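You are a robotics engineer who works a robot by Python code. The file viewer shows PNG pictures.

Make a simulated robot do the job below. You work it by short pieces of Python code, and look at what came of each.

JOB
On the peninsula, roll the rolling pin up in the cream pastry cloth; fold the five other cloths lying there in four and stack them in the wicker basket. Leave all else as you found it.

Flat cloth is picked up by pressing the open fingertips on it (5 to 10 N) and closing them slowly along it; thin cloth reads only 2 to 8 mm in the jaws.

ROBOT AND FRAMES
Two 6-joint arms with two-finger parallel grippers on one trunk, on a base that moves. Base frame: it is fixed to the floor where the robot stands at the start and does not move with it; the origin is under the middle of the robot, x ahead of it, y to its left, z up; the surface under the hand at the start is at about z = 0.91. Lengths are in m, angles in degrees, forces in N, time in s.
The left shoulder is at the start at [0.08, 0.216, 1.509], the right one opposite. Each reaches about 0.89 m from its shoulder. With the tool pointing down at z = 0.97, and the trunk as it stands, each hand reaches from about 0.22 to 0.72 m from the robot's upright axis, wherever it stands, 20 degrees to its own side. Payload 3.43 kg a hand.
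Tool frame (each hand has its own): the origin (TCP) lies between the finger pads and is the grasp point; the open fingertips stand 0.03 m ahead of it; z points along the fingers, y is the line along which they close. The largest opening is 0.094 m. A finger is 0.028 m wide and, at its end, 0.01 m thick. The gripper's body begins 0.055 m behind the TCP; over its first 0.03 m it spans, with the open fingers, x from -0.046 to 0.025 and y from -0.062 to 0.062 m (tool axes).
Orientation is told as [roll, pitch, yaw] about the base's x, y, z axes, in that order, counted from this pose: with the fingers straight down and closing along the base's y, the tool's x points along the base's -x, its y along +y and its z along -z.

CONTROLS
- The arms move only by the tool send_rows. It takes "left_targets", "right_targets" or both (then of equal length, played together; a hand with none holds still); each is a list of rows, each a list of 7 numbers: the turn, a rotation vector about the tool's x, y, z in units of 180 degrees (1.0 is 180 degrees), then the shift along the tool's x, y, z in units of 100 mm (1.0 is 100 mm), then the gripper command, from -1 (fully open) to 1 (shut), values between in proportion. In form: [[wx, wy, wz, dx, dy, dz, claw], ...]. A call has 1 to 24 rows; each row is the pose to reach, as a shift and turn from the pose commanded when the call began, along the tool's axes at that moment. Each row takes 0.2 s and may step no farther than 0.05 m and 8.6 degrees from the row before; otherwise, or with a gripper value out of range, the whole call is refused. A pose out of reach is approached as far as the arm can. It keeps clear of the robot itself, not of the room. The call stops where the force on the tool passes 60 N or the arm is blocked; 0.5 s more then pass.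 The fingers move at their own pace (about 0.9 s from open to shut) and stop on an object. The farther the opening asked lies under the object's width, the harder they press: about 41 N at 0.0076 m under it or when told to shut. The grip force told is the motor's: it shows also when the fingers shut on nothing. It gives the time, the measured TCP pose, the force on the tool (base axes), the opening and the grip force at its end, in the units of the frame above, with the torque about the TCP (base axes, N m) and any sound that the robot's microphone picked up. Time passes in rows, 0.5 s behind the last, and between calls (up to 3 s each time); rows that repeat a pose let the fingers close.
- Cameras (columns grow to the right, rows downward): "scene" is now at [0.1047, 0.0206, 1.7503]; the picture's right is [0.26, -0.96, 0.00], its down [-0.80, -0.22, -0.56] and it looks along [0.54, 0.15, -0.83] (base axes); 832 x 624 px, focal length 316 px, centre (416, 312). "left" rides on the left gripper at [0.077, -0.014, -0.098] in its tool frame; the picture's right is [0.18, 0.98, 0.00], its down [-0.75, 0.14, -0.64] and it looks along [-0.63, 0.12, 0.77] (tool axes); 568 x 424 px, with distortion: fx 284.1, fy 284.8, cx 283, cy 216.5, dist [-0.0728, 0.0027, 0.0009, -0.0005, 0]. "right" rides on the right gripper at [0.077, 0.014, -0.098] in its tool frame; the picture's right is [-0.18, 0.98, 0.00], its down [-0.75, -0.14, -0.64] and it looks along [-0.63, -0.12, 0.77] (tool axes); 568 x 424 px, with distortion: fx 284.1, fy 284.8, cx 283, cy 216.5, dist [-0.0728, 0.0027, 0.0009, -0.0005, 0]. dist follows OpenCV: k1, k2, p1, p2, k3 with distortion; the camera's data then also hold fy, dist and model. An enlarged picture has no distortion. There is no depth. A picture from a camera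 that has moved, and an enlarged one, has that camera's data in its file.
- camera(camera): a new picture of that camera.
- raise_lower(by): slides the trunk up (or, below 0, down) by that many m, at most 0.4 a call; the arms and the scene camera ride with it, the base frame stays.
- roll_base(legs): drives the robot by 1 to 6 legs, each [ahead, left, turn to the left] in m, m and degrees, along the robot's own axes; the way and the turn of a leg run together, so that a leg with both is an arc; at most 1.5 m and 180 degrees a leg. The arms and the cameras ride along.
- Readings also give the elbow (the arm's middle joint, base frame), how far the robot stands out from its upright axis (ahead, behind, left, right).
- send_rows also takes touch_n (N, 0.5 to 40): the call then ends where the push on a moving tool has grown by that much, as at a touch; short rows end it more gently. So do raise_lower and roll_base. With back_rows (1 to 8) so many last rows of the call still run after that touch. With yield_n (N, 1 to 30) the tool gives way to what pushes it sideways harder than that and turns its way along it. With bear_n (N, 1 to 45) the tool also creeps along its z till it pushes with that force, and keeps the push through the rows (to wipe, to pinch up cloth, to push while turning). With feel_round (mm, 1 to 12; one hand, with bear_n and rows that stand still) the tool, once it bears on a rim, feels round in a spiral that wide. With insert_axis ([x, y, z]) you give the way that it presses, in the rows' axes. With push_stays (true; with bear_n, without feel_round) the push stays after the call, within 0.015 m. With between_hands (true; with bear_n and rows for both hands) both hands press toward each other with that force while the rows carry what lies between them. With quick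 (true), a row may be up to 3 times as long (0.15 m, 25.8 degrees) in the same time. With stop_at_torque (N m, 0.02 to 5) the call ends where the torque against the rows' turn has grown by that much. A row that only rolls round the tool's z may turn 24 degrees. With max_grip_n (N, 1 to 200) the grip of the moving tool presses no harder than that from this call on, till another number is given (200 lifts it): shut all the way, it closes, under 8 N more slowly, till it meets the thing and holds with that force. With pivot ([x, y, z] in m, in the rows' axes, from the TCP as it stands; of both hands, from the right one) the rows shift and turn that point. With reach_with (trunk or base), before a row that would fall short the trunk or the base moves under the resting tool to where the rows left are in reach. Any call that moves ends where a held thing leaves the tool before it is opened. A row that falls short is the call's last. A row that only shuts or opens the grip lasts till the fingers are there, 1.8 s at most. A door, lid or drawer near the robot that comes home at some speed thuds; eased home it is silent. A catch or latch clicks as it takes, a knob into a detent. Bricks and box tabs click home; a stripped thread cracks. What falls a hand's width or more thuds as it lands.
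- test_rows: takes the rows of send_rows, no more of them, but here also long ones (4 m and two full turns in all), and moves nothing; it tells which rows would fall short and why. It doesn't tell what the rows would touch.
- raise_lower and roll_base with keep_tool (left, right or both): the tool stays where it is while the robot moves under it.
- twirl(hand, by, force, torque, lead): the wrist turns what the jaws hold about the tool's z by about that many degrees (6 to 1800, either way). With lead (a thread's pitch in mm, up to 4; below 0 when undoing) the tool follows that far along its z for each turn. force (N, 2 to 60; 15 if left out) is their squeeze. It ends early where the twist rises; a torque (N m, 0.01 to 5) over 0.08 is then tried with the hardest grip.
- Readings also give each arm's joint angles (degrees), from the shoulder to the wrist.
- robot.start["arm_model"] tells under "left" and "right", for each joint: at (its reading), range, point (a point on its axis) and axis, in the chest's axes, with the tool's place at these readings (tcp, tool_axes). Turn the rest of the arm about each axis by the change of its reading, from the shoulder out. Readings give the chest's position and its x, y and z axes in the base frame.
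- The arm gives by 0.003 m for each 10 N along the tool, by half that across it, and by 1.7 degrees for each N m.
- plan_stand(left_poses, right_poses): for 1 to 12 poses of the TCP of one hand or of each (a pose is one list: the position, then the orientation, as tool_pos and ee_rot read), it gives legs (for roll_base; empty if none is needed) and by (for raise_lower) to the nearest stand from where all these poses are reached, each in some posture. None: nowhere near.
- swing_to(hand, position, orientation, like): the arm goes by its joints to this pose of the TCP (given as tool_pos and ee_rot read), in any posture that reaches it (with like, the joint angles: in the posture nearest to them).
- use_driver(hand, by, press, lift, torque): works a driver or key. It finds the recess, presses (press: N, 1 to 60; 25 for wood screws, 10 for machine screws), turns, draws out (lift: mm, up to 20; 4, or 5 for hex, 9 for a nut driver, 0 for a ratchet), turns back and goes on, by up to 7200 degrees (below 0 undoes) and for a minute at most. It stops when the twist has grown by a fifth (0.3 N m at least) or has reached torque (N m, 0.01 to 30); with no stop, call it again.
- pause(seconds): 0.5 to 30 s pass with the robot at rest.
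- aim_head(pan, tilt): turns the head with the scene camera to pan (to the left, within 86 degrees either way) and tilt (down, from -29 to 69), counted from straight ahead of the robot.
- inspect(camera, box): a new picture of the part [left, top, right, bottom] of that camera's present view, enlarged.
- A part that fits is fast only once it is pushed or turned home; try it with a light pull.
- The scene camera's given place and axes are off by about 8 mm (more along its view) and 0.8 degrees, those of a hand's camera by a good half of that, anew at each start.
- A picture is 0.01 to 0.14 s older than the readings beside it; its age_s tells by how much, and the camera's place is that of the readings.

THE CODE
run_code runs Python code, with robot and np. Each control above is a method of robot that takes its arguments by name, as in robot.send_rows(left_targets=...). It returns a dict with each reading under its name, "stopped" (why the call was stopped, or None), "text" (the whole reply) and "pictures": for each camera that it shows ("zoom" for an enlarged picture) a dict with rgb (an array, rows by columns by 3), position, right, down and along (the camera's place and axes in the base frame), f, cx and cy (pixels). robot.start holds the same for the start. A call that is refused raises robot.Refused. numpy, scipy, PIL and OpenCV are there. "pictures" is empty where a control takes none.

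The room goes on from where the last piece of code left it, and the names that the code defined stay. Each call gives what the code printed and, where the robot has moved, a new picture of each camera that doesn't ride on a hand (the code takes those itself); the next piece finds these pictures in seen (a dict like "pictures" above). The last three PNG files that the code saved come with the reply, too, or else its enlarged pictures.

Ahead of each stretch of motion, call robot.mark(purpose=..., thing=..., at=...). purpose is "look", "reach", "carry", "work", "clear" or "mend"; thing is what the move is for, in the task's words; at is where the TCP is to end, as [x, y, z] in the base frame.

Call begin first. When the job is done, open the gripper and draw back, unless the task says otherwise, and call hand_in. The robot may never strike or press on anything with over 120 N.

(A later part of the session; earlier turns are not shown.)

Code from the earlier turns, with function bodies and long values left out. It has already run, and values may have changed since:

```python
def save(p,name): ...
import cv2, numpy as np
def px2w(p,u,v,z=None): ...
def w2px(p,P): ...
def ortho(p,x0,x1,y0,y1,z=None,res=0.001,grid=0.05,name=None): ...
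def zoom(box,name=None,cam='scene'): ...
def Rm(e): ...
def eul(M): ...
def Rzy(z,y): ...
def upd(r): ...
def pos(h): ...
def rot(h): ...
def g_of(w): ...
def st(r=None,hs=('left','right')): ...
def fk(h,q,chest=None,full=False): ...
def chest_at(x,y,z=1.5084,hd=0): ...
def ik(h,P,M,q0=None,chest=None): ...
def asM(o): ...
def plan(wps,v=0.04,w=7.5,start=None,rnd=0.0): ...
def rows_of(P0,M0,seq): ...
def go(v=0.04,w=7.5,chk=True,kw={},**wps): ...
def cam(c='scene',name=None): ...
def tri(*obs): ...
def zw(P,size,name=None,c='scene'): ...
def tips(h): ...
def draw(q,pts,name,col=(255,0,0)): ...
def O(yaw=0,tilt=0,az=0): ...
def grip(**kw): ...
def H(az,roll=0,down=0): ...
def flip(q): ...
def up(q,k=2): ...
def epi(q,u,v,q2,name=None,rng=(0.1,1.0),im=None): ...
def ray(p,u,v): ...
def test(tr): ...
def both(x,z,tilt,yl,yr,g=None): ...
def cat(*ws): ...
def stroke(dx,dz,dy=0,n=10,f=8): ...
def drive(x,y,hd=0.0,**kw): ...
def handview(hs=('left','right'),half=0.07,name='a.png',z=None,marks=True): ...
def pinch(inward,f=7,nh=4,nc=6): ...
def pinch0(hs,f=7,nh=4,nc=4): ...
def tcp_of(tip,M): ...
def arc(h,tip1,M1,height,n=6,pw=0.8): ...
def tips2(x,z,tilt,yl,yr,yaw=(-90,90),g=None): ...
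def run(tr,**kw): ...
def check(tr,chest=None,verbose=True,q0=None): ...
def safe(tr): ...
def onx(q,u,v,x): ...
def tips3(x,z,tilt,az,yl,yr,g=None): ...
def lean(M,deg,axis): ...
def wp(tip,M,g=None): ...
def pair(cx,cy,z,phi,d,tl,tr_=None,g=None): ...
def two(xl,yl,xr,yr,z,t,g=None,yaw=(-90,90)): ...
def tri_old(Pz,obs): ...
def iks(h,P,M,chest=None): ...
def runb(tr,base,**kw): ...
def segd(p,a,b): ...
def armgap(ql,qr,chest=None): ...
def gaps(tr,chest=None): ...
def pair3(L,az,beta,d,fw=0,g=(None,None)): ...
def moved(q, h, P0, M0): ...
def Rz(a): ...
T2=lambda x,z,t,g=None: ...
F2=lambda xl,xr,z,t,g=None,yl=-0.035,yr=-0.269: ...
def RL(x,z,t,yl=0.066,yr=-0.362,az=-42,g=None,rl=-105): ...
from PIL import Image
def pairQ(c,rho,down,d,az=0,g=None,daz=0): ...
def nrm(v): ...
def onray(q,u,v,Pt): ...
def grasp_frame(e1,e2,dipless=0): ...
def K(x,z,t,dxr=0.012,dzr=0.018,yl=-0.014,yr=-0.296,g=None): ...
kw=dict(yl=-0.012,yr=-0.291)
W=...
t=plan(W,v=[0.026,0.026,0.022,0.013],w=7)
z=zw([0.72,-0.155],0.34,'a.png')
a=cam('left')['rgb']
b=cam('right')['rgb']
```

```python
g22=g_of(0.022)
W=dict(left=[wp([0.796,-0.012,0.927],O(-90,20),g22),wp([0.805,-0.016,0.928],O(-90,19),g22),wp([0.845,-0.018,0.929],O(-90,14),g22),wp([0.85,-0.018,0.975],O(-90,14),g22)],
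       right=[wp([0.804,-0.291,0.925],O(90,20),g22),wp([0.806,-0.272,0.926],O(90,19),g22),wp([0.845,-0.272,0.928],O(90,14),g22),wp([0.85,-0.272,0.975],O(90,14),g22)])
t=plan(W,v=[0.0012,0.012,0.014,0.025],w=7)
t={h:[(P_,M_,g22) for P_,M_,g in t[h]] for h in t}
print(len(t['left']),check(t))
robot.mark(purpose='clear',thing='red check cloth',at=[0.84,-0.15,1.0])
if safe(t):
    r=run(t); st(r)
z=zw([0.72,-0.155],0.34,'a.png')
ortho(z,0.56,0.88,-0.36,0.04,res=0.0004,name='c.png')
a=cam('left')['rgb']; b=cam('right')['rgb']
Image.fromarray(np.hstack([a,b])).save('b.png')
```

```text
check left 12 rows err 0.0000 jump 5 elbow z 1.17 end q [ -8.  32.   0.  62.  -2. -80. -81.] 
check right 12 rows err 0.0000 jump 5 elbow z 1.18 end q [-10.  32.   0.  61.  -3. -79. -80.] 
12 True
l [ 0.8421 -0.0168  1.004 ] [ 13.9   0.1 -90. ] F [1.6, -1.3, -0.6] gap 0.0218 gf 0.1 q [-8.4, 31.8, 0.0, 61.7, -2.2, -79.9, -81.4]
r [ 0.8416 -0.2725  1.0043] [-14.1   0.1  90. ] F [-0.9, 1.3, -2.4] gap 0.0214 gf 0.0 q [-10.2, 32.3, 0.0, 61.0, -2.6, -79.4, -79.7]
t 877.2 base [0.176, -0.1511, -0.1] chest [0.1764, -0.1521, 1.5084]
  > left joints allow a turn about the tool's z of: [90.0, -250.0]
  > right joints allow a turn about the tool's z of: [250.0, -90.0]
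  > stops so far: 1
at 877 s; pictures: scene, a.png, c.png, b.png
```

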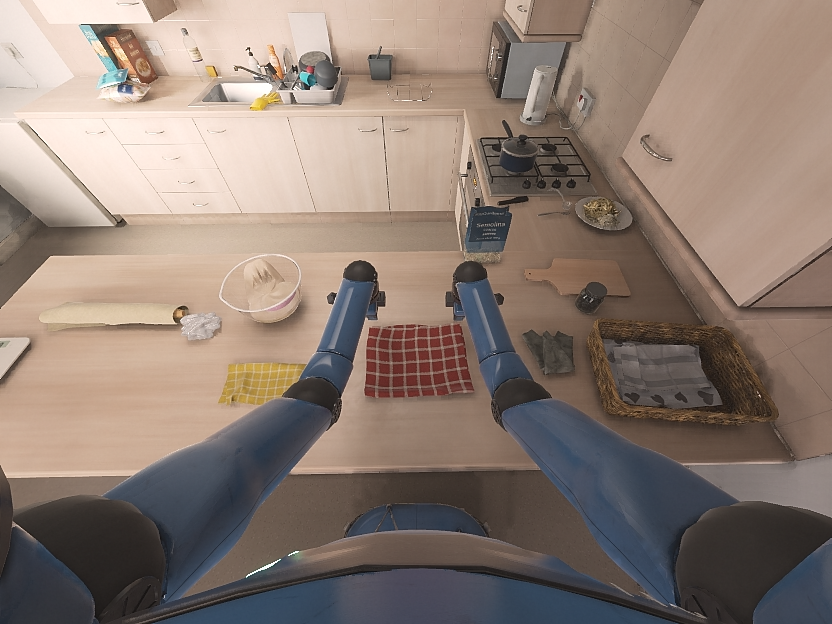

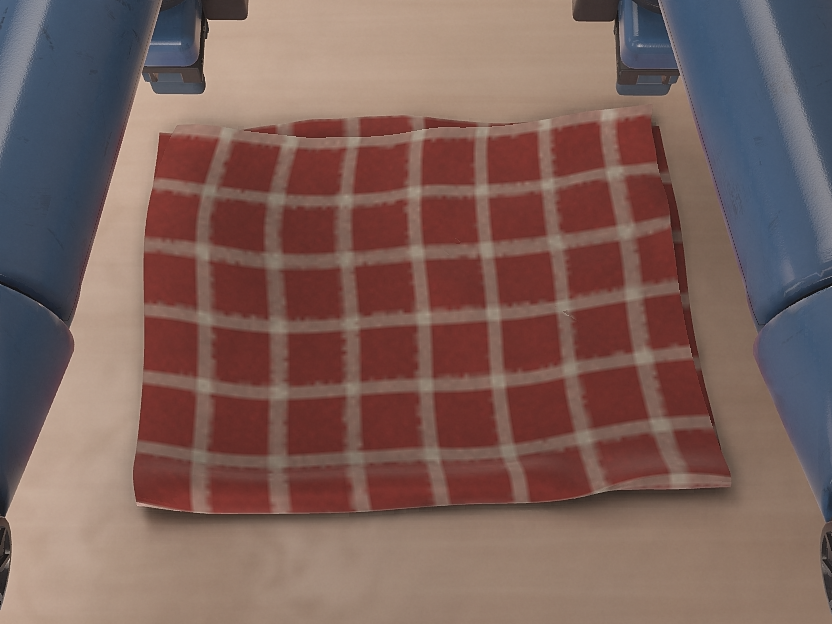

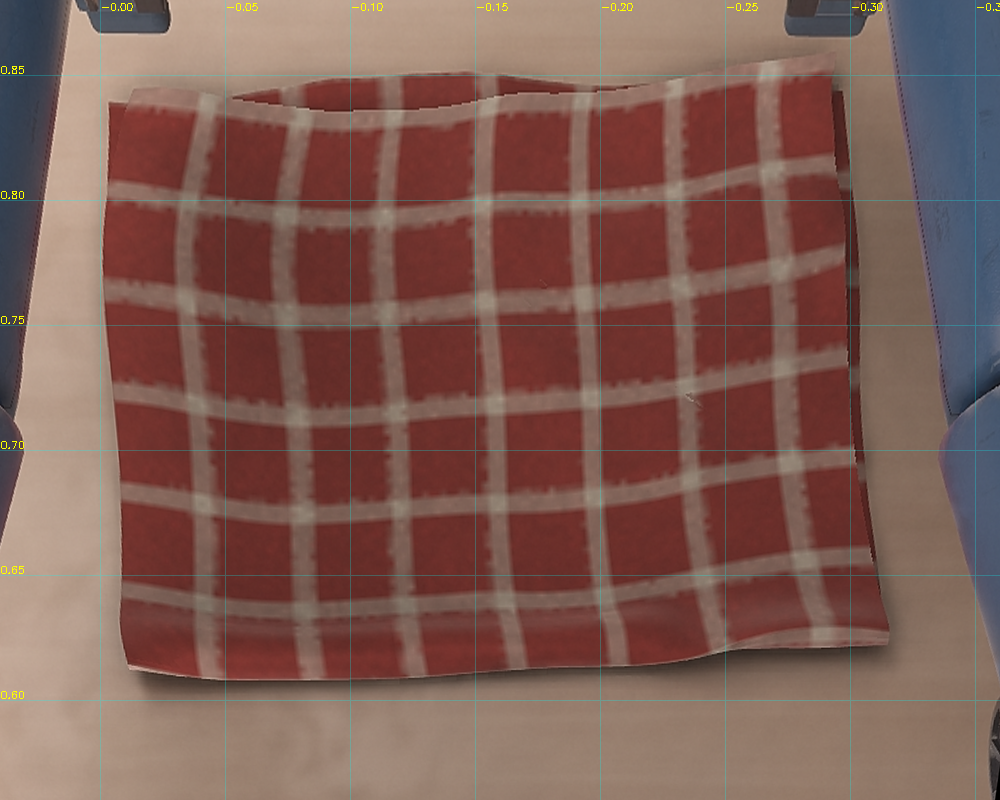

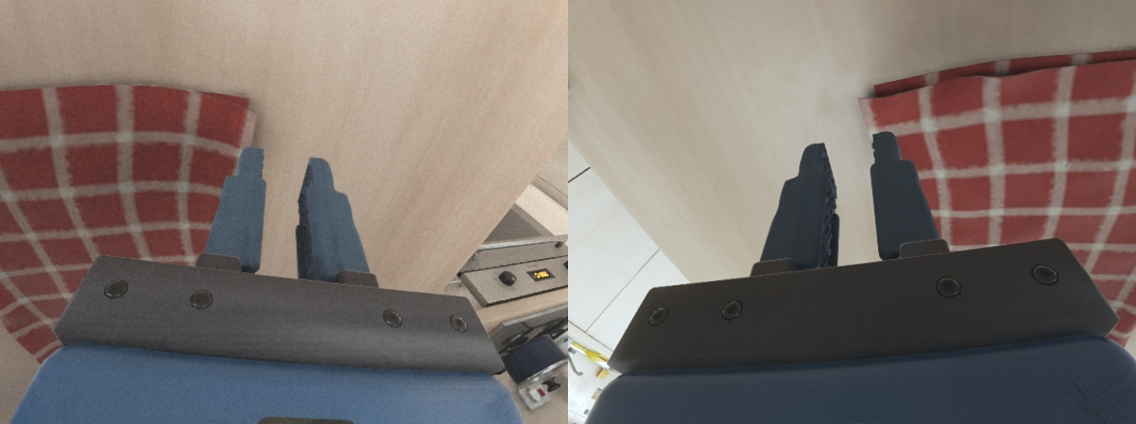

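```python
robot.mark(purpose='reach',thing='red check cloth',at=[0.715,-0.15,0.97])
g9=g_of(0.088)
W2=dict(left=[wp([0.81,-0.06,0.985],O(-135,8),g9),wp([0.802,-0.144,0.945],O(-177,3),g9)],
        right=[wp([0.68,-0.27,0.985],O(50,20),g9),wp([0.628,-0.153,0.948],O(3,20),g9)])
t2=plan(W2,v=0.04,w=8.4)
G=gaps(t2); print(np.round(G,3),check(t2))
if min(G)>=0.105 and safe(t2):
    r=run(t2); st(r); handview(half=0.08,name='a.png',z=0.916)
```

```text
check left 12 rows err 0.0000 jump 7 elbow z 1.21 end q [ -21.   40.    0.   43.   -1.  -80. -156.] 
check right 12 rows err 0.0000 jump 11 elbow z 1.15 end q [-36.   1.   0. 100. -12. -84.  33.] 
[0.25  0.247 0.246 0.248 0.246 0.245 0.22  0.195 0.171 0.148 0.129 0.115] True
l [ 0.8004 -0.1453  0.9748] [   0.2    3.  -177. ] F [0.5, 0.3, 0.7] gap 0.0884 gf 0.1 q [-21.2, 39.9, 0.0, 43.3, -1.0, -80.3, -155.5]
r [ 0.618  -0.1533  0.9767] [ -1.1 -19.9   2.8] F [-0.3, -0.2, -1.7] gap 0.0884 gf 0.0 q [-36.5, 1.1, 0.0, 99.6, -11.8, -84.7, 33.2]
t 880.1 base [0.1761, -0.1511, -0.1] chest [0.1768, -0.1524, 1.5084]
  > left joints allow a turn about the tool's z of: [10.0, -320.0]
  > right joints allow a turn about the tool's z of: [140.0, -200.0]
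  > stops so far: 1
at 880 s; pictures: scene, a.png
```

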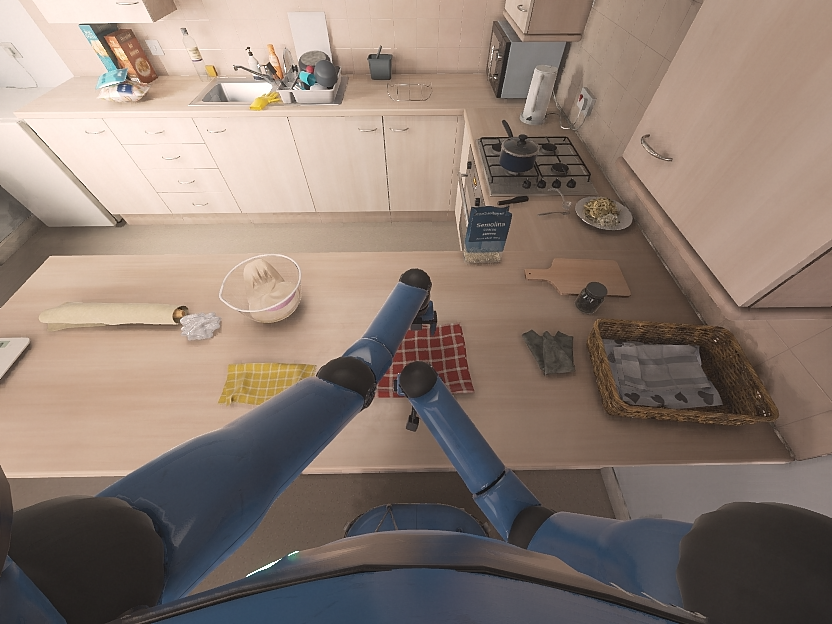

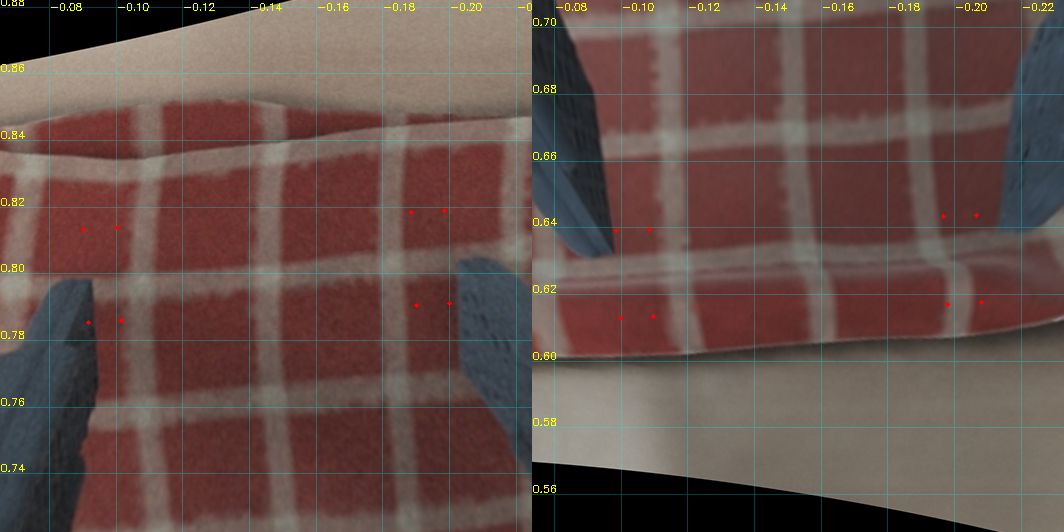

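```python
robot.mark(purpose='reach',thing='red check cloth',at=[0.715,-0.149,0.945])
W=dict(left=[wp([0.803,-0.1445,0.915],O(-177,3),g9)],right=[wp([0.637,-0.153,0.919],O(3,18),g9)])
t=plan(W,v=0.015)
G=gaps(t); print(G,check(t))
if min(G)>=0.103 and safe(t):
    r=run(t); st(r)
    robot.mark(purpose='work',thing='red check cloth',at=[0.715,-0.149,0.942])
    r=pinch0(['left','right'],f=8,nh=4,nc=6); st(r)
    a=zoom([160,30,420,225],None,'left')['rgb']; b=zoom([160,60,420,255],None,'right')['rgb']
    Image.fromarray(np.hstack([a,b])).save('b.png')
    z=zw([0.72,-0.155],0.34,'a.png')
```

```text
check left 3 rows err 0.0000 jump 5 elbow z 1.26 end q [ -21.   44.    0.   30.   -1.  -71. -155.] 
check right 3 rows err 0.0000 jump 2 elbow z 1.15 end q [-35.   3.   0.  92. -10. -81.  32.] 
[np.float64(0.116), np.float64(0.12), np.float64(0.126)] True
l [ 0.8018 -0.1439  0.9448] [   0.3    3.  -176.9] F [2.3, -1.2, 0.6] gap 0.0884 gf 0.0 q [-21.1, 43.6, 0.0, 30.7, -1.1, -71.4, -155.4]
r [ 0.6279 -0.1521  0.9473] [ -1.  -17.8   3.4] F [-0.4, -0.6, -1.2] gap 0.0884 gf 0.1 q [-35.1, 3.1, 0.0, 92.4, -10.2, -80.9, 32.0]
t 881.3 base [0.1762, -0.1511, -0.1] chest [0.177, -0.1521, 1.5084]
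  > left joints allow a turn about the tool's z of: [10.0, -320.0]
  > right joints allow a turn about the tool's z of: [140.0, -200.0]
  > stops so far: 1
l [ 0.8021 -0.1441  0.9431] [   0.    3. -177.] F [1.0, -0.1, 8.3] gap 0.0086 gf 16.1 q [-21.1, 45.6, 0.0, 26.3, -1.3, -69.2, -155.3]
r [ 0.6306 -0.1508  0.9444] [ -0.4 -18.4   3.4] F [-1.3, 1.3, 8.2] gap 0.0088 gf 12.8 q [-34.7, 3.4, 0.0, 91.3, -9.9, -79.4, 31.7]
t 889.6 base [0.1761, -0.1511, -0.1] chest [0.1746, -0.1516, 1.5084]
  > left_mean force: [0.96, -0.14, 7.96]
  > right_mean force: [-0.72, 0.94, 7.7]
  > left joints allow a turn about the tool's z of: [10.0, -320.0]
  > right joints allow a turn about the tool's z of: [140.0, -200.0]
  > stops so far: 1
at 892 s; pictures: scene, b.png, a.png
```

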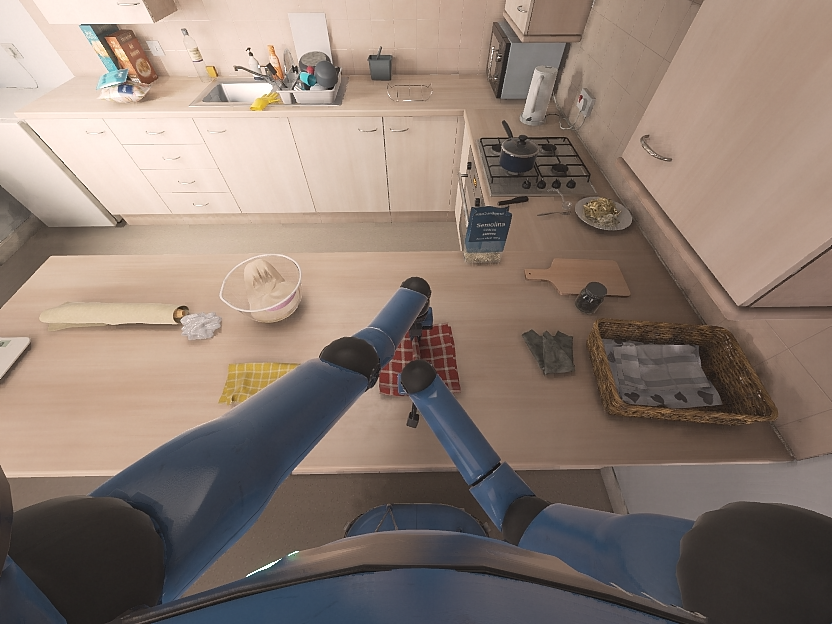

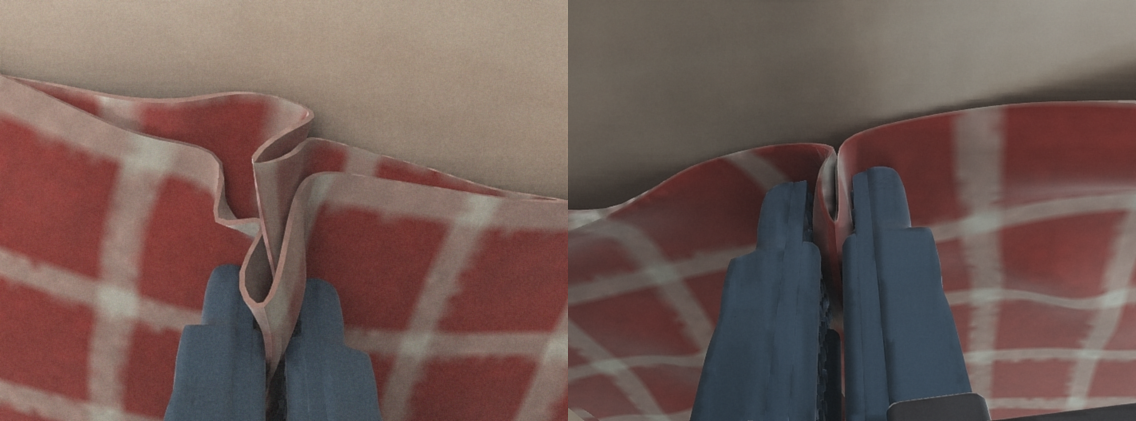

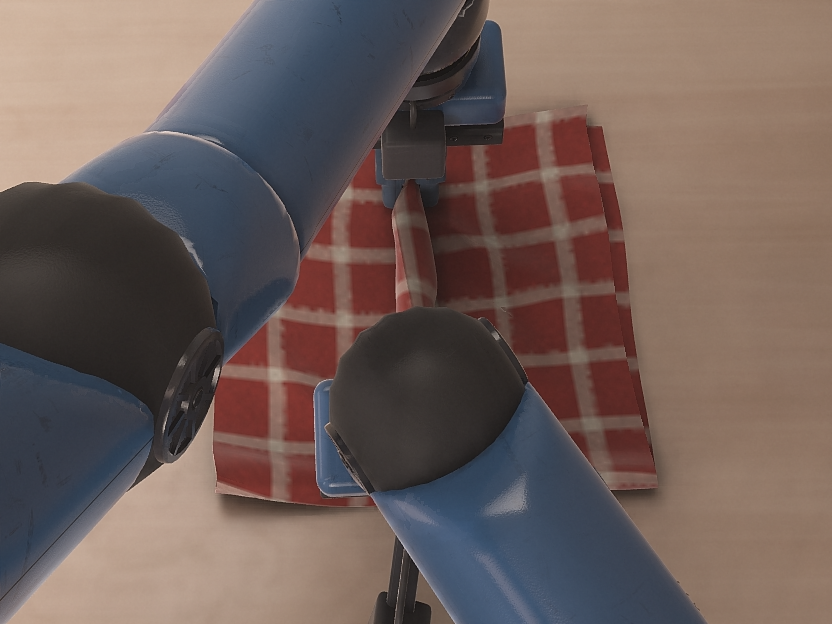

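```python
tl=pos('left')+rot('left')[:,2]*0.03; trr=pos('right')+rot('right')[:,2]*0.03
d=np.linalg.norm((tl-trr)[:2])-0.002; print(tl,trr,d)
W=cat(pair(0.718,-0.149,0.955,7,d,3,20,1.0),pair(0.712,-0.153,0.995,15,d,9,23))
t=plan(W,v=0.02,w=7)
G=gaps(t); print(len(t['left']),np.round(G,3),check(t))
robot.mark(purpose='work',thing='red check cloth',at=[0.62,-0.255,1.18])
if min(G)>=0.103 and safe(t):
    r=run(t); st(r)
a=cam('left')['rgb']; b=cam('right')['rgb']
Image.fromarray(np.hstack([a,b])).save('b.png')
```

```text
[ 0.8037 -0.144   0.9131] [ 0.6401 -0.1504  0.9159] 0.16172922822486108
check left 6 rows err 0.0000 jump 9 elbow z 1.22 end q [ -21.   30.    0.   68.   -3.  -90. -144.] 
check right 6 rows err 0.0000 jump 3 elbow z 1.15 end q [-34.  -1.   0. 109. -13. -89.  17.] 
6 [0.121 0.115 0.112 0.111 0.114 0.116] True
l [ 0.7858 -0.1311  1.0206] [   2.5    8.4 -165. ] F [0.6, -0.6, 0.5] gap 0.0074 gf 10.2 q [-21.2, 30.1, 0.0, 68.4, -3.0, -90.2, -144.1]
r [ 0.6226 -0.1749  1.0178] [ -6.8 -21.8  16.1] F [0.9, -0.1, -0.7] gap 0.0058 gf 41.0 q [-34.4, -0.6, 0.0, 108.4, -13.1, -89.0, 17.5]
t 893.7 base [0.1761, -0.1511, -0.1] chest [0.1777, -0.152, 1.5084]
  > left joints allow a turn about the tool's z of: [20.0, -310.0]
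  > right joints allow a turn about the tool's z of: [150.0, -190.0]
  > stops so far: 1
at 894 s; pictures: scene, b.png
```

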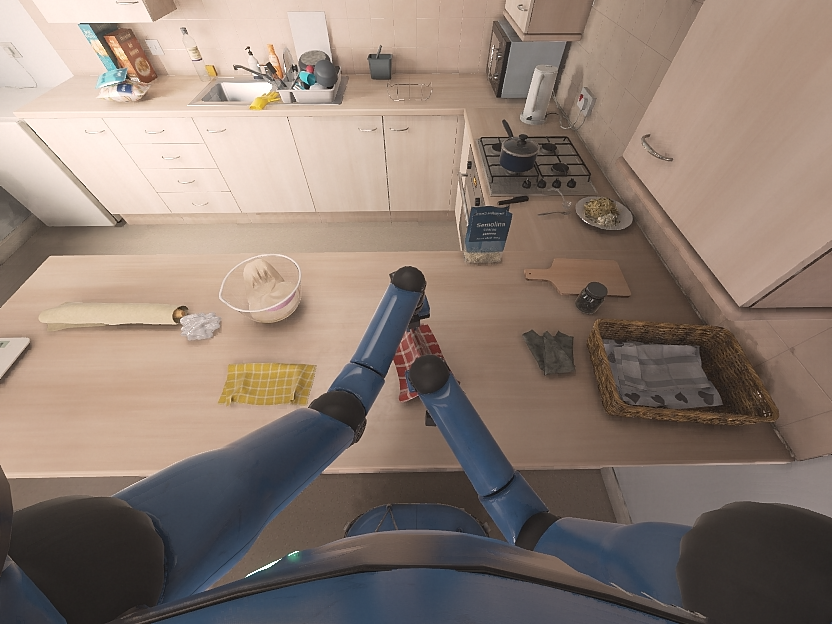

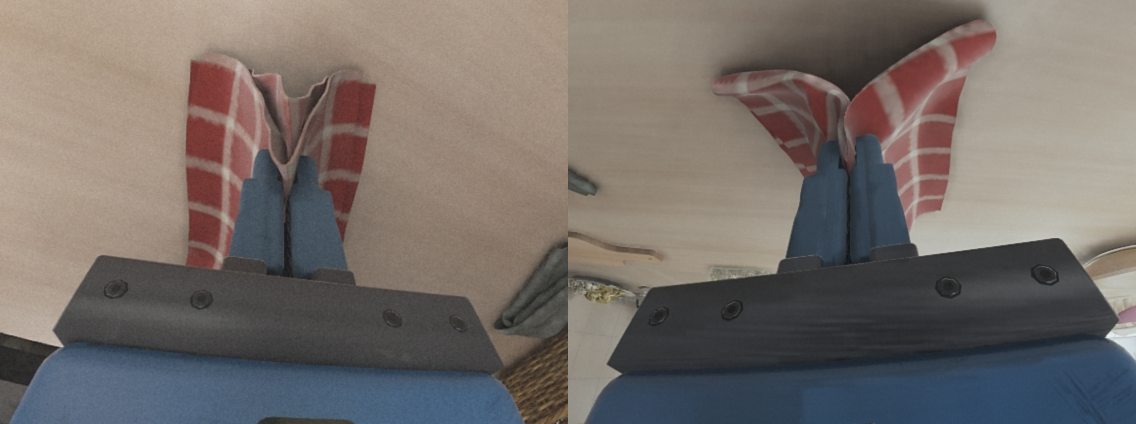

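```python
zl=up(zoom([170,30,400,205],None,'left')); 
im=np.clip((zl['rgb']/255.)**0.75*290,0,255).astype(np.uint8); Image.fromarray(im).save('b.png')
z=zw([0.74,-0.15,0.96],0.2,'a.png')
print(robot.camera(camera='left')['text'][:200])
```

```text
taken
at 894 s; pictures: b.png, a.png
```

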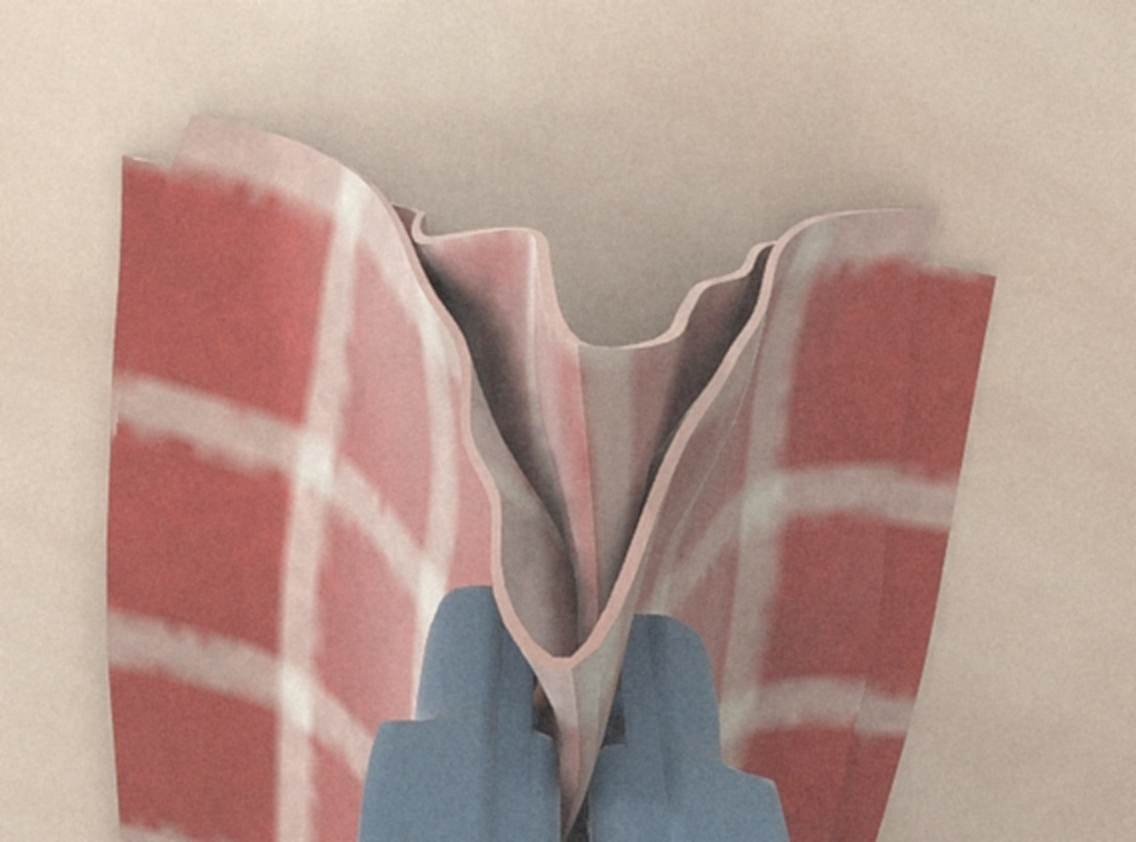

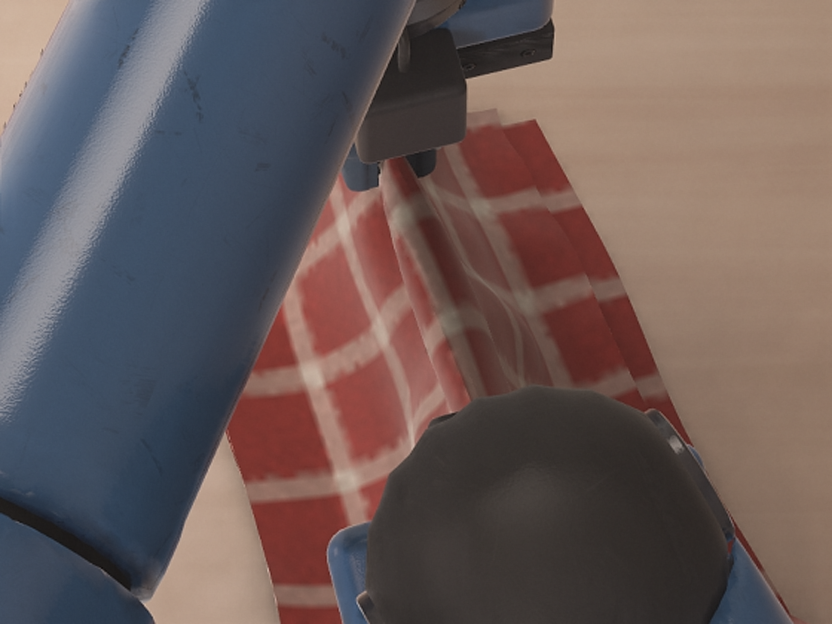

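```python
tl=pos('left')+rot('left')[:,2]*0.03; u=np.array([np.cos(np.radians(15)),np.sin(np.radians(15)),0])
def onplane(q,px,py,P0,nv):
    o,dv=ray(q,px,py); return o+dv*((P0-o)@nv)/(dv@nv)
for nm,px in [('inner apex',(615,346)),('outer apex',(562,664)),('inner L base',(520,230)),('inner R base',(760,245)),('corner out L',(195,115)),('corner in L',(123,156))]:
    print(nm,[np.round(onplane(zl,*px,tl+u*s,u),3) for s in (0.025,0.035,0.045)], np.round(onplane(zl,*px,np.array([0,0,0.913]),np.array([0,0,1.]))-tl,3)@u)
print(tl)
```

```text
inner apex [array([ 0.817, -0.135,  0.898]), array([ 0.825, -0.123,  0.969]), array([ 0.832, -0.111,  1.04 ])] 0.02749421087217794
outer apex [array([ 0.812, -0.116,  1.044]), array([ 0.821, -0.11 ,  1.07 ]), array([ 0.83 , -0.104,  1.096])] -0.025391472899999833
inner L base [array([ 0.815, -0.128,  0.715]), array([ 0.823, -0.118,  0.843]), array([ 0.831, -0.108,  0.971])] 0.040397998384540904
inner R base [array([ 0.841, -0.224,  0.58 ]), array([ 0.841, -0.185,  0.749]), array([ 0.841, -0.145,  0.919])] 0.04441400563791561
corner out L [array([ 0.781, -0.001,  0.461]), array([ 0.8  , -0.031,  0.668]), array([ 0.818, -0.06 ,  0.874])] 0.04676693854662497
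corner in L [array([ 0.788, -0.024,  0.724]), array([ 0.804, -0.047,  0.849]), array([ 0.82 , -0.069,  0.974])] 0.040144158470843516
[ 0.7904 -0.1312  0.991 ]
at 894 s; pictures: none, as the robot has not moved
```

```python
W=cat(pair(0.703,-0.16,1.04,27,d,17,27,1.0))
t=plan(W,v=0.015,w=7)
G=gaps(t); print(len(t['left']),np.round(G,3),check(t))
if min(G)>=0.103 and safe(t):
    r=run(t); st(r)
zl=up(zoom([170,10,400,185],None,'left')); 
im=np.clip((zl['rgb']/255.)**0.75*290,0,255).astype(np.uint8); Image.fromarray(im).save('b.png')
z=zw([0.72,-0.155,0.98],0.24,'a.png')
```

```text
check left 4 rows err 0.0000 jump 5 elbow z 1.19 end q [ -22.   23.    0.   87.   -6.  -95. -132.] 
check right 4 rows err 0.0000 jump 4 elbow z 1.14 end q [-33.  -3.   0. 119. -14. -92.   2.] 
4 [0.121 0.125 0.129 0.133] True
l [ 0.7652 -0.1237  1.0694] [   7.9   15.5 -151.6] F [0.9, -0.9, 0.2] gap 0.0074 gf 10.2 q [-22.7, 22.7, 0.0, 87.7, -6.9, -94.4, -131.4]
r [ 0.6176 -0.1973  1.0674] [-12.5 -23.7  29.6] F [1.3, 2.2, -3.2] gap 0.0058 gf 41.2 q [-32.3, -3.2, 0.0, 119.2, -13.6, -92.8, 1.8]
t 895.1 base [0.1761, -0.1511, -0.1] chest [0.1766, -0.1523, 1.5084]
  > left joints allow a turn about the tool's z of: [40.0, -300.0]
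  > right joints allow a turn about the tool's z of: [170.0, -170.0]
  > stops so far: 1
at 896 s; pictures: scene, b.png, a.png
```

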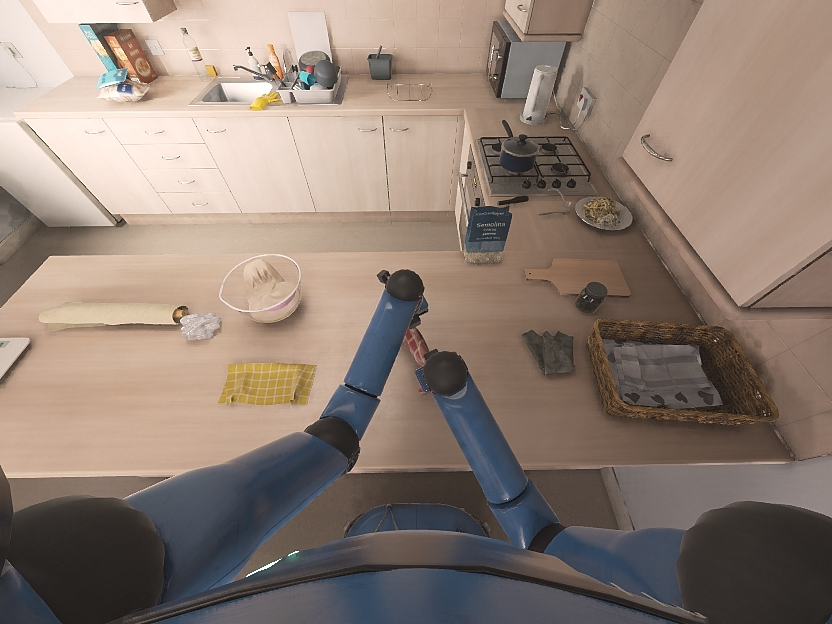

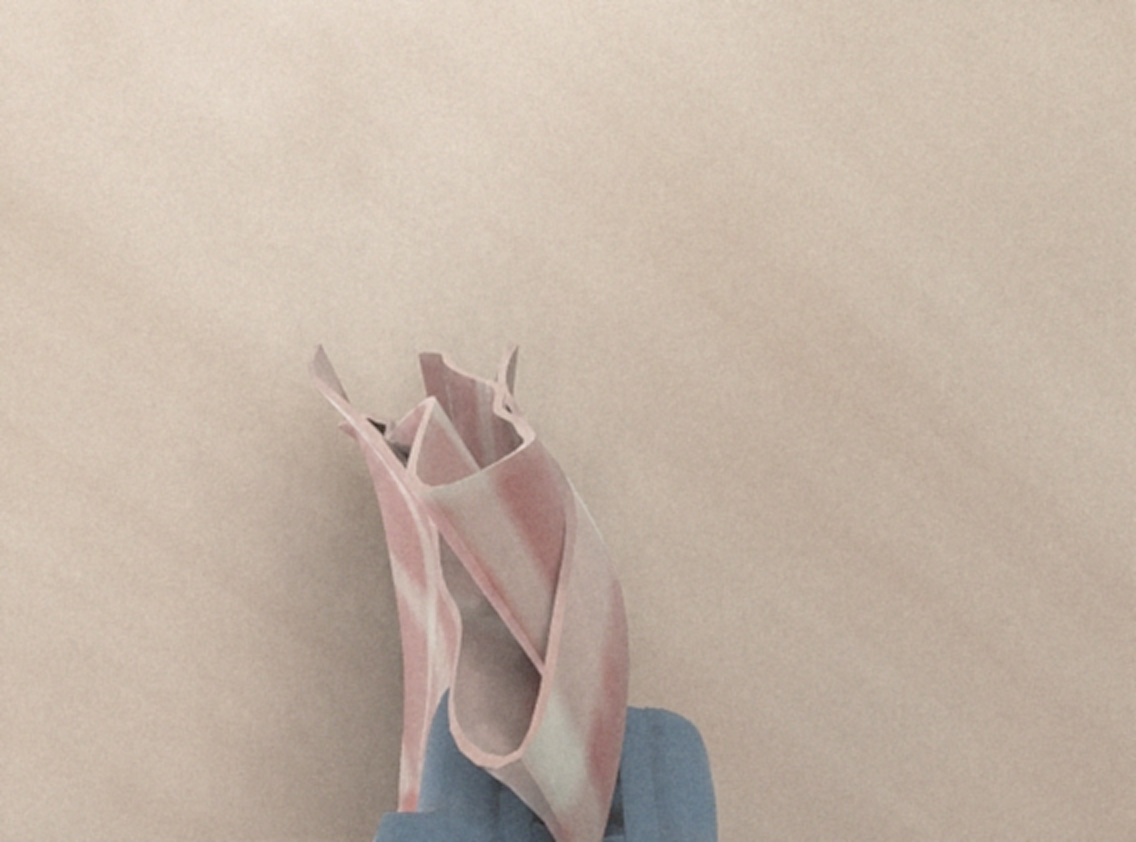

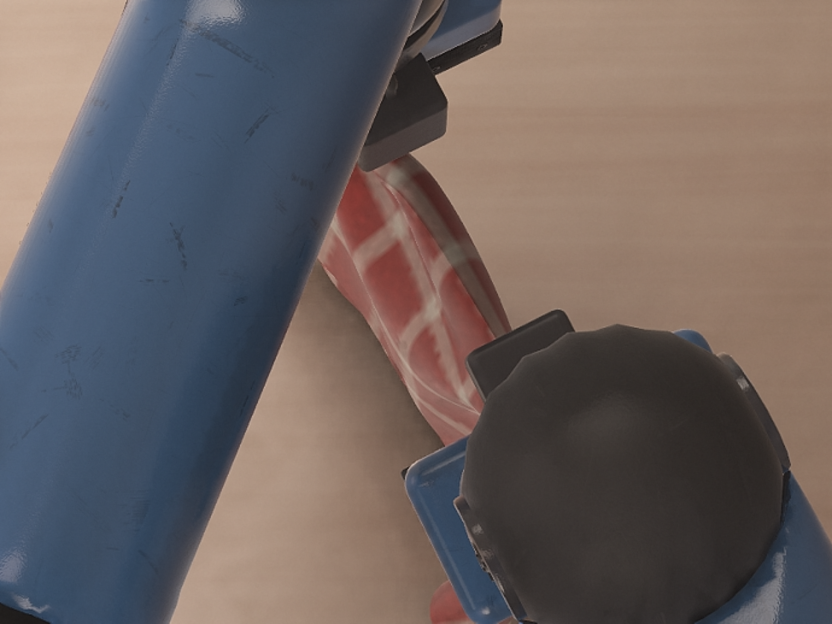

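```python
W=cat(pair(0.675,-0.20,1.10,58,d,42,47,1.0),pair(0.645,-0.255,1.15,86,d,62))
t=plan(W,v=0.025,w=6.5)
G=gaps(t); print(len(t['left']),np.round(G,3),check(t))
if min(G)>=0.103 and safe(t):
    r=run(t); st(r)
a=cam('left')['rgb']; b=cam('right')['rgb']
Image.fromarray(np.hstack([a,b])).save('b.png')
z=zw([0.645,-0.255,1.1],0.26,'a.png')
```

```text
check left 13 rows err 0.0000 jump 8 elbow z 1.14 end q [-52.  -5.   0. 123. -46. -75. -48.] 
check right 13 rows err 0.0000 jump 8 elbow z 1.14 end q [-11. -26.   0. 140. -12. -53. -74.] 
13 [0.137 0.142 0.147 0.151 0.154 0.154 0.155 0.154 0.154 0.154 0.156 0.158
 0.161] True
l [ 0.6245 -0.1743  1.165 ] [ 61.8   3.2 -92. ] F [1.6, -2.0, 2.2] gap 0.007 gf 10.0 q [-51.6, -5.2, 0.0, 123.4, -45.5, -74.9, -48.1]
r [ 0.6117 -0.3355  1.164 ] [-62.2  -3.5  87.9] F [-0.5, -1.7, -3.5] gap 0.0056 gf 40.8 q [-10.9, -26.5, 0.0, 139.9, -12.4, -52.2, -73.2]
t 898.8 base [0.1761, -0.1511, -0.1] chest [0.1764, -0.1522, 1.5084]
  > left joints allow a turn about the tool's z of: [120.0, -220.0]
  > right joints allow a turn about the tool's z of: [240.0, -100.0]
  > stops so far: 1
at 900 s; pictures: scene, b.png, a.png
```

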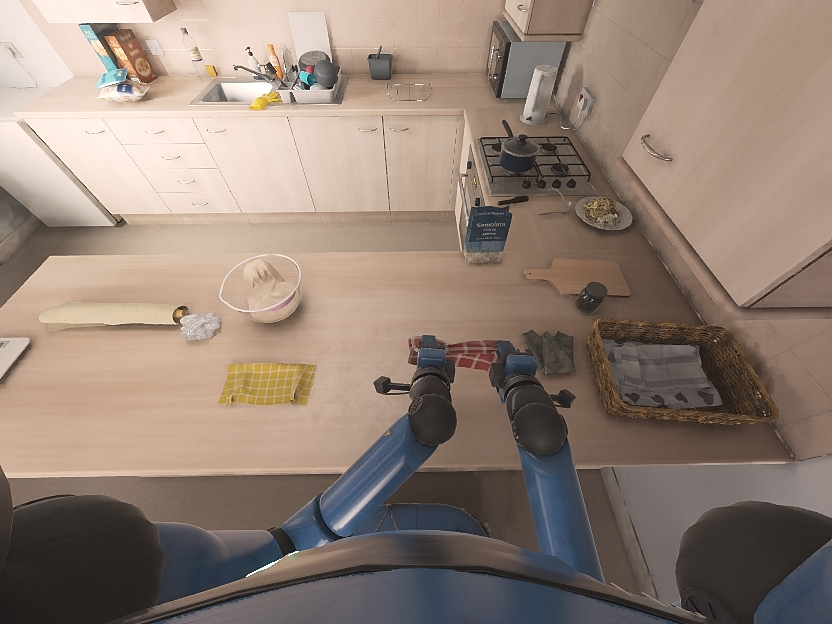

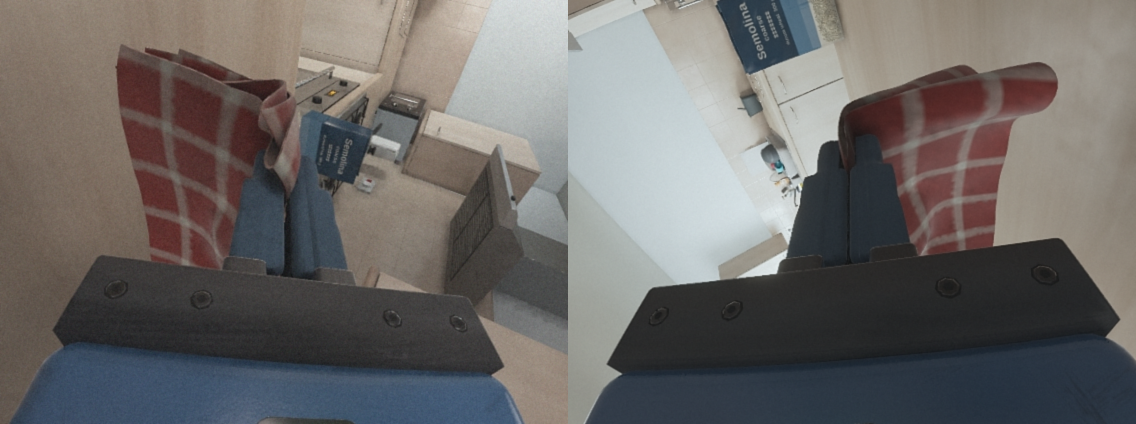

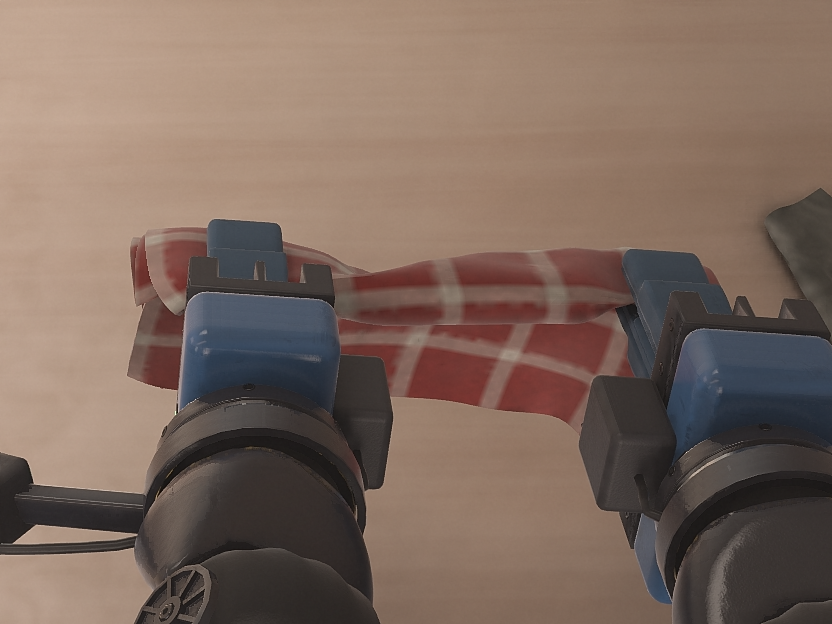

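```python
robot.mark(purpose='carry',thing='red check cloth',at=[0.56,-0.838,1.165])
r=drive(0.118,-0.735); st(r)
z=zw([0.66,-0.84,0.96],0.40,'a.png')
a=cam('left')['rgb']; b=cam('right')['rgb']
Image.fromarray(np.hstack([a,b])).save('b.png')
```

```text
l [ 0.5606 -0.7585  1.1646] [ 61.7   3.5 -92.4] F [1.7, -2.5, 1.0] gap 0.007 gf 9.7 q [-51.6, -5.2, 0.0, 123.3, -45.5, -74.9, -48.2]
r [ 0.5474 -0.919   1.164 ] [-62.1  -3.7  87.6] F [-1.2, -1.5, -1.7] gap 0.0056 gf 41.2 q [-11.0, -26.4, 0.0, 139.9, -12.4, -52.4, -73.2]
t 904.3 base [0.1137, -0.734, -0.4] chest [0.1127, -0.7341, 1.5084]
  > stops so far: 1
at 907 s; pictures: scene, a.png, b.png
```

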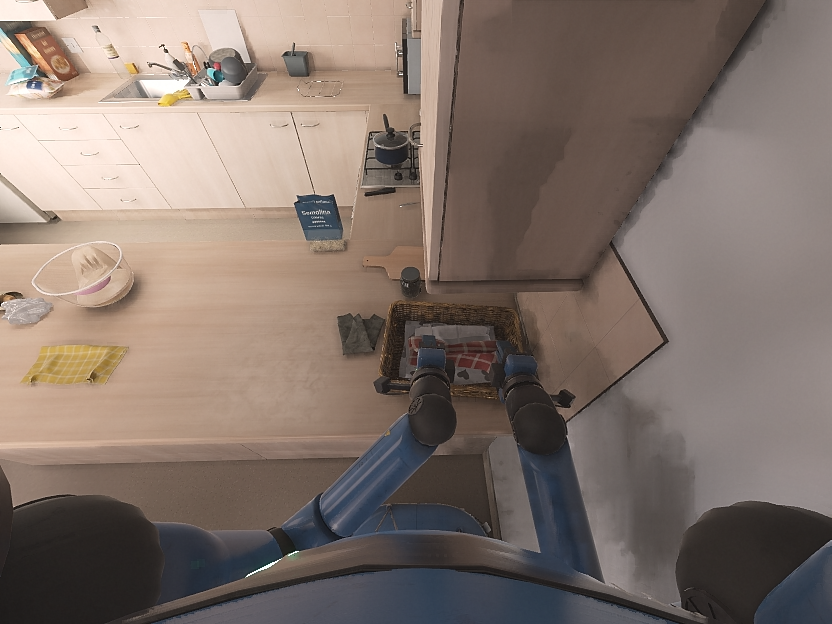

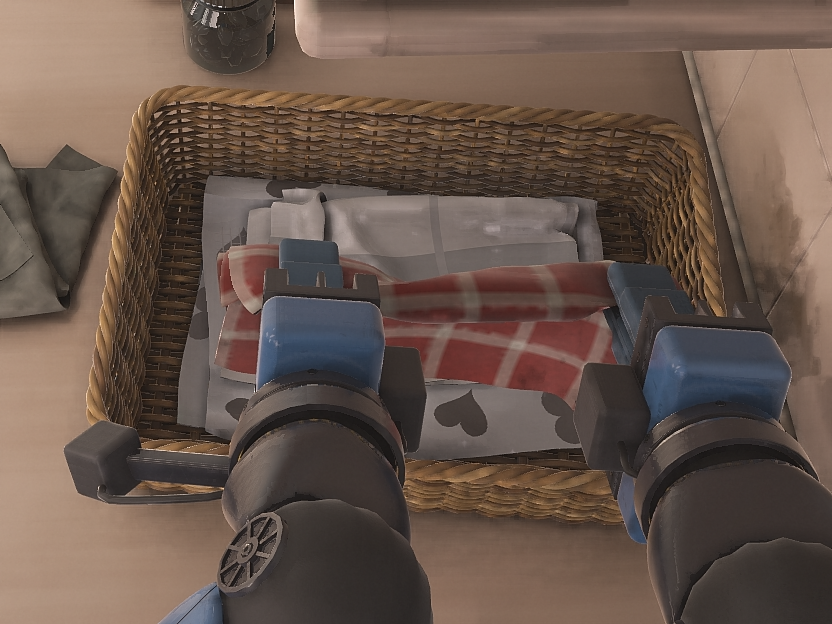

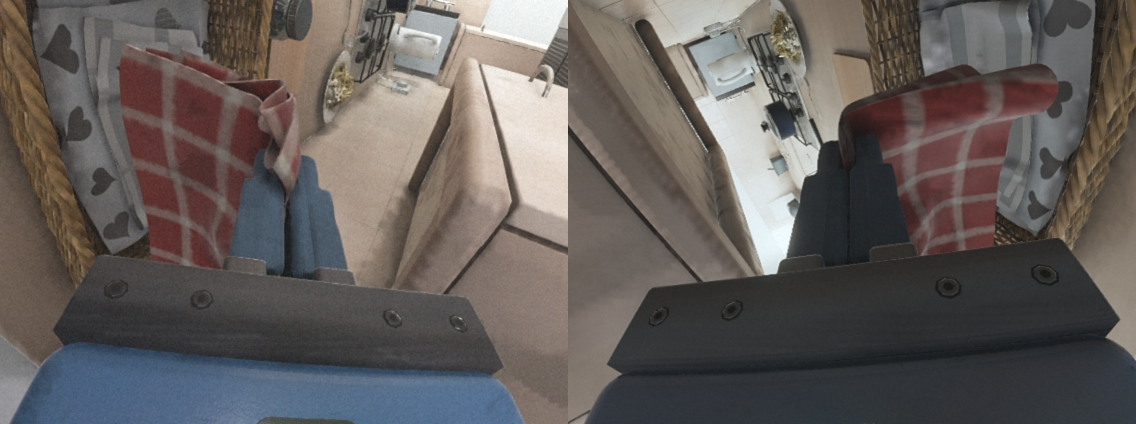

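```python
def cabclear(tr):
    best=9
    for h in tr:
        for P,M,g in tr[h]:
            pts=[(P+M@[0,0,-0.205],0.047),(P+M@[0,0,-0.15],0.04),(P+M@[0,0.05,-0.09],0.02),(P+M@[0,-0.05,-0.09],0.02),(P+M@[0.077,0,-0.1],0.025)]
            for p_,r_ in pts:
                dx=max(0.636-p_[0],0); dz=max(1.235-p_[2],0); dy=max(p_[1]+0.745,0)
                best=min(best,np.sqrt(dx*dx+dz*dz+dy*dy)-r_)
    return round(float(best),3)
yc=-0.843
def B_(x,z,t,g=None,dd=None): return pair(x,yc,z,86,d if dd is None else dd,t,None,g)
W=cat(B_(0.598,1.11,54,1.0),B_(0.615,1.055,43),B_(0.66,1.01,34),B_(0.697,0.977,26),B_(0.716,0.96,21))
t=plan(W,v=[0.025,0.02,0.018,0.016,0.012],w=6)
print(len(t['left']),cabclear(t),np.round(min(gaps(t)),3),check(t))
robot.mark(purpose='carry',thing='red check cloth',at=[0.705,yc,0.988])
if cabclear(t)>0.008 and safe(t):
    r=run(t); st(r)
z=zw([0.68,-0.84,0.96],0.30,'a.png')
a=cam('left')['rgb']; b=cam('right')['rgb']
Image.fromarray(np.hstack([a,b])).save('b.png')
```

```text
check left 16 rows err 0.0000 jump 4 elbow z 1.15 end q [-28.  25.   0.  69. -10. -75. -64.] 
check right 16 rows err 0.0000 jump 4 elbow z 1.14 end q [ -4.  13.   0.  87.  -1. -79. -83.] 
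16 0.007 0.161 True
at 907 s; pictures: a.png, b.png
```

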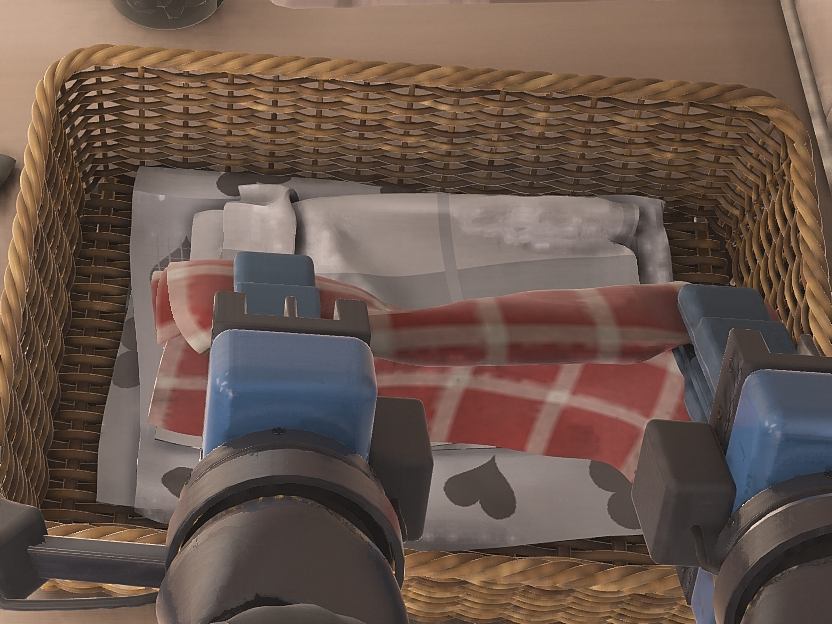

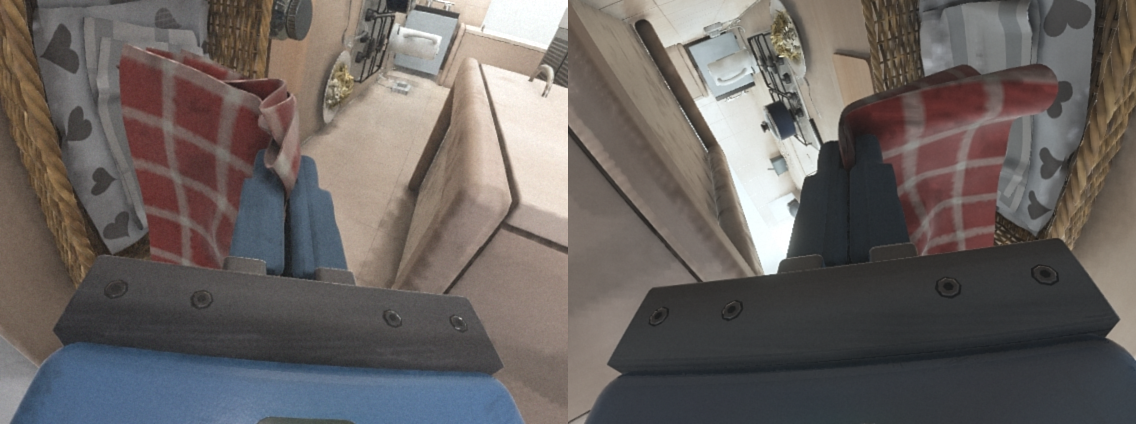

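```python
W=cat(B_(0.598,1.11,55,1.0),B_(0.615,1.055,45),B_(0.66,1.01,37),B_(0.697,0.977,29),B_(0.716,0.96,24))
t=plan(W,v=[0.025,0.02,0.018,0.016,0.012],w=6)
print(len(t['left']),cabclear(t),np.round(min(gaps(t)),3),check(t))
if cabclear(t)>0.010 and safe(t):
    r=run(t); st(r)
z=zw([0.68,-0.84,0.96],0.30,'a.png')
a=cam('left')['rgb']; b=cam('right')['rgb']
Image.fromarray(np.hstack([a,b])).save('b.png')
```

```text
check left 16 rows err 0.0000 jump 4 elbow z 1.15 end q [-29.  23.   0.  71. -12. -73. -63.] 
check right 16 rows err 0.0000 jump 4 elbow z 1.14 end q [ -4.  11.   0.  88.  -2. -75. -82.] 
16 0.014 0.161 True
l [ 0.7103 -0.7605  0.9876] [ 23.9   1.3 -93.4] F [1.9, -1.3, 0.1] gap 0.007 gf 9.6 q [-29.0, 23.0, 0.0, 71.1, -11.9, -73.2, -62.9]
r [ 0.6996 -0.9219  0.9879] [-24.1  -1.4  86.4] F [0.1, -0.5, -2.2] gap 0.0052 gf 41.1 q [-4.0, 10.9, 0.0, 88.6, -1.7, -75.3, -82.5]
t 910.3 base [0.1138, -0.7337, -0.4] chest [0.1143, -0.731, 1.5084]
  > left joints allow a turn about the tool's z of: [110.0, -230.0]
  > right joints allow a turn about the tool's z of: [250.0, -90.0]
  > stops so far: 1
at 911 s; pictures: scene, a.png, b.png
```

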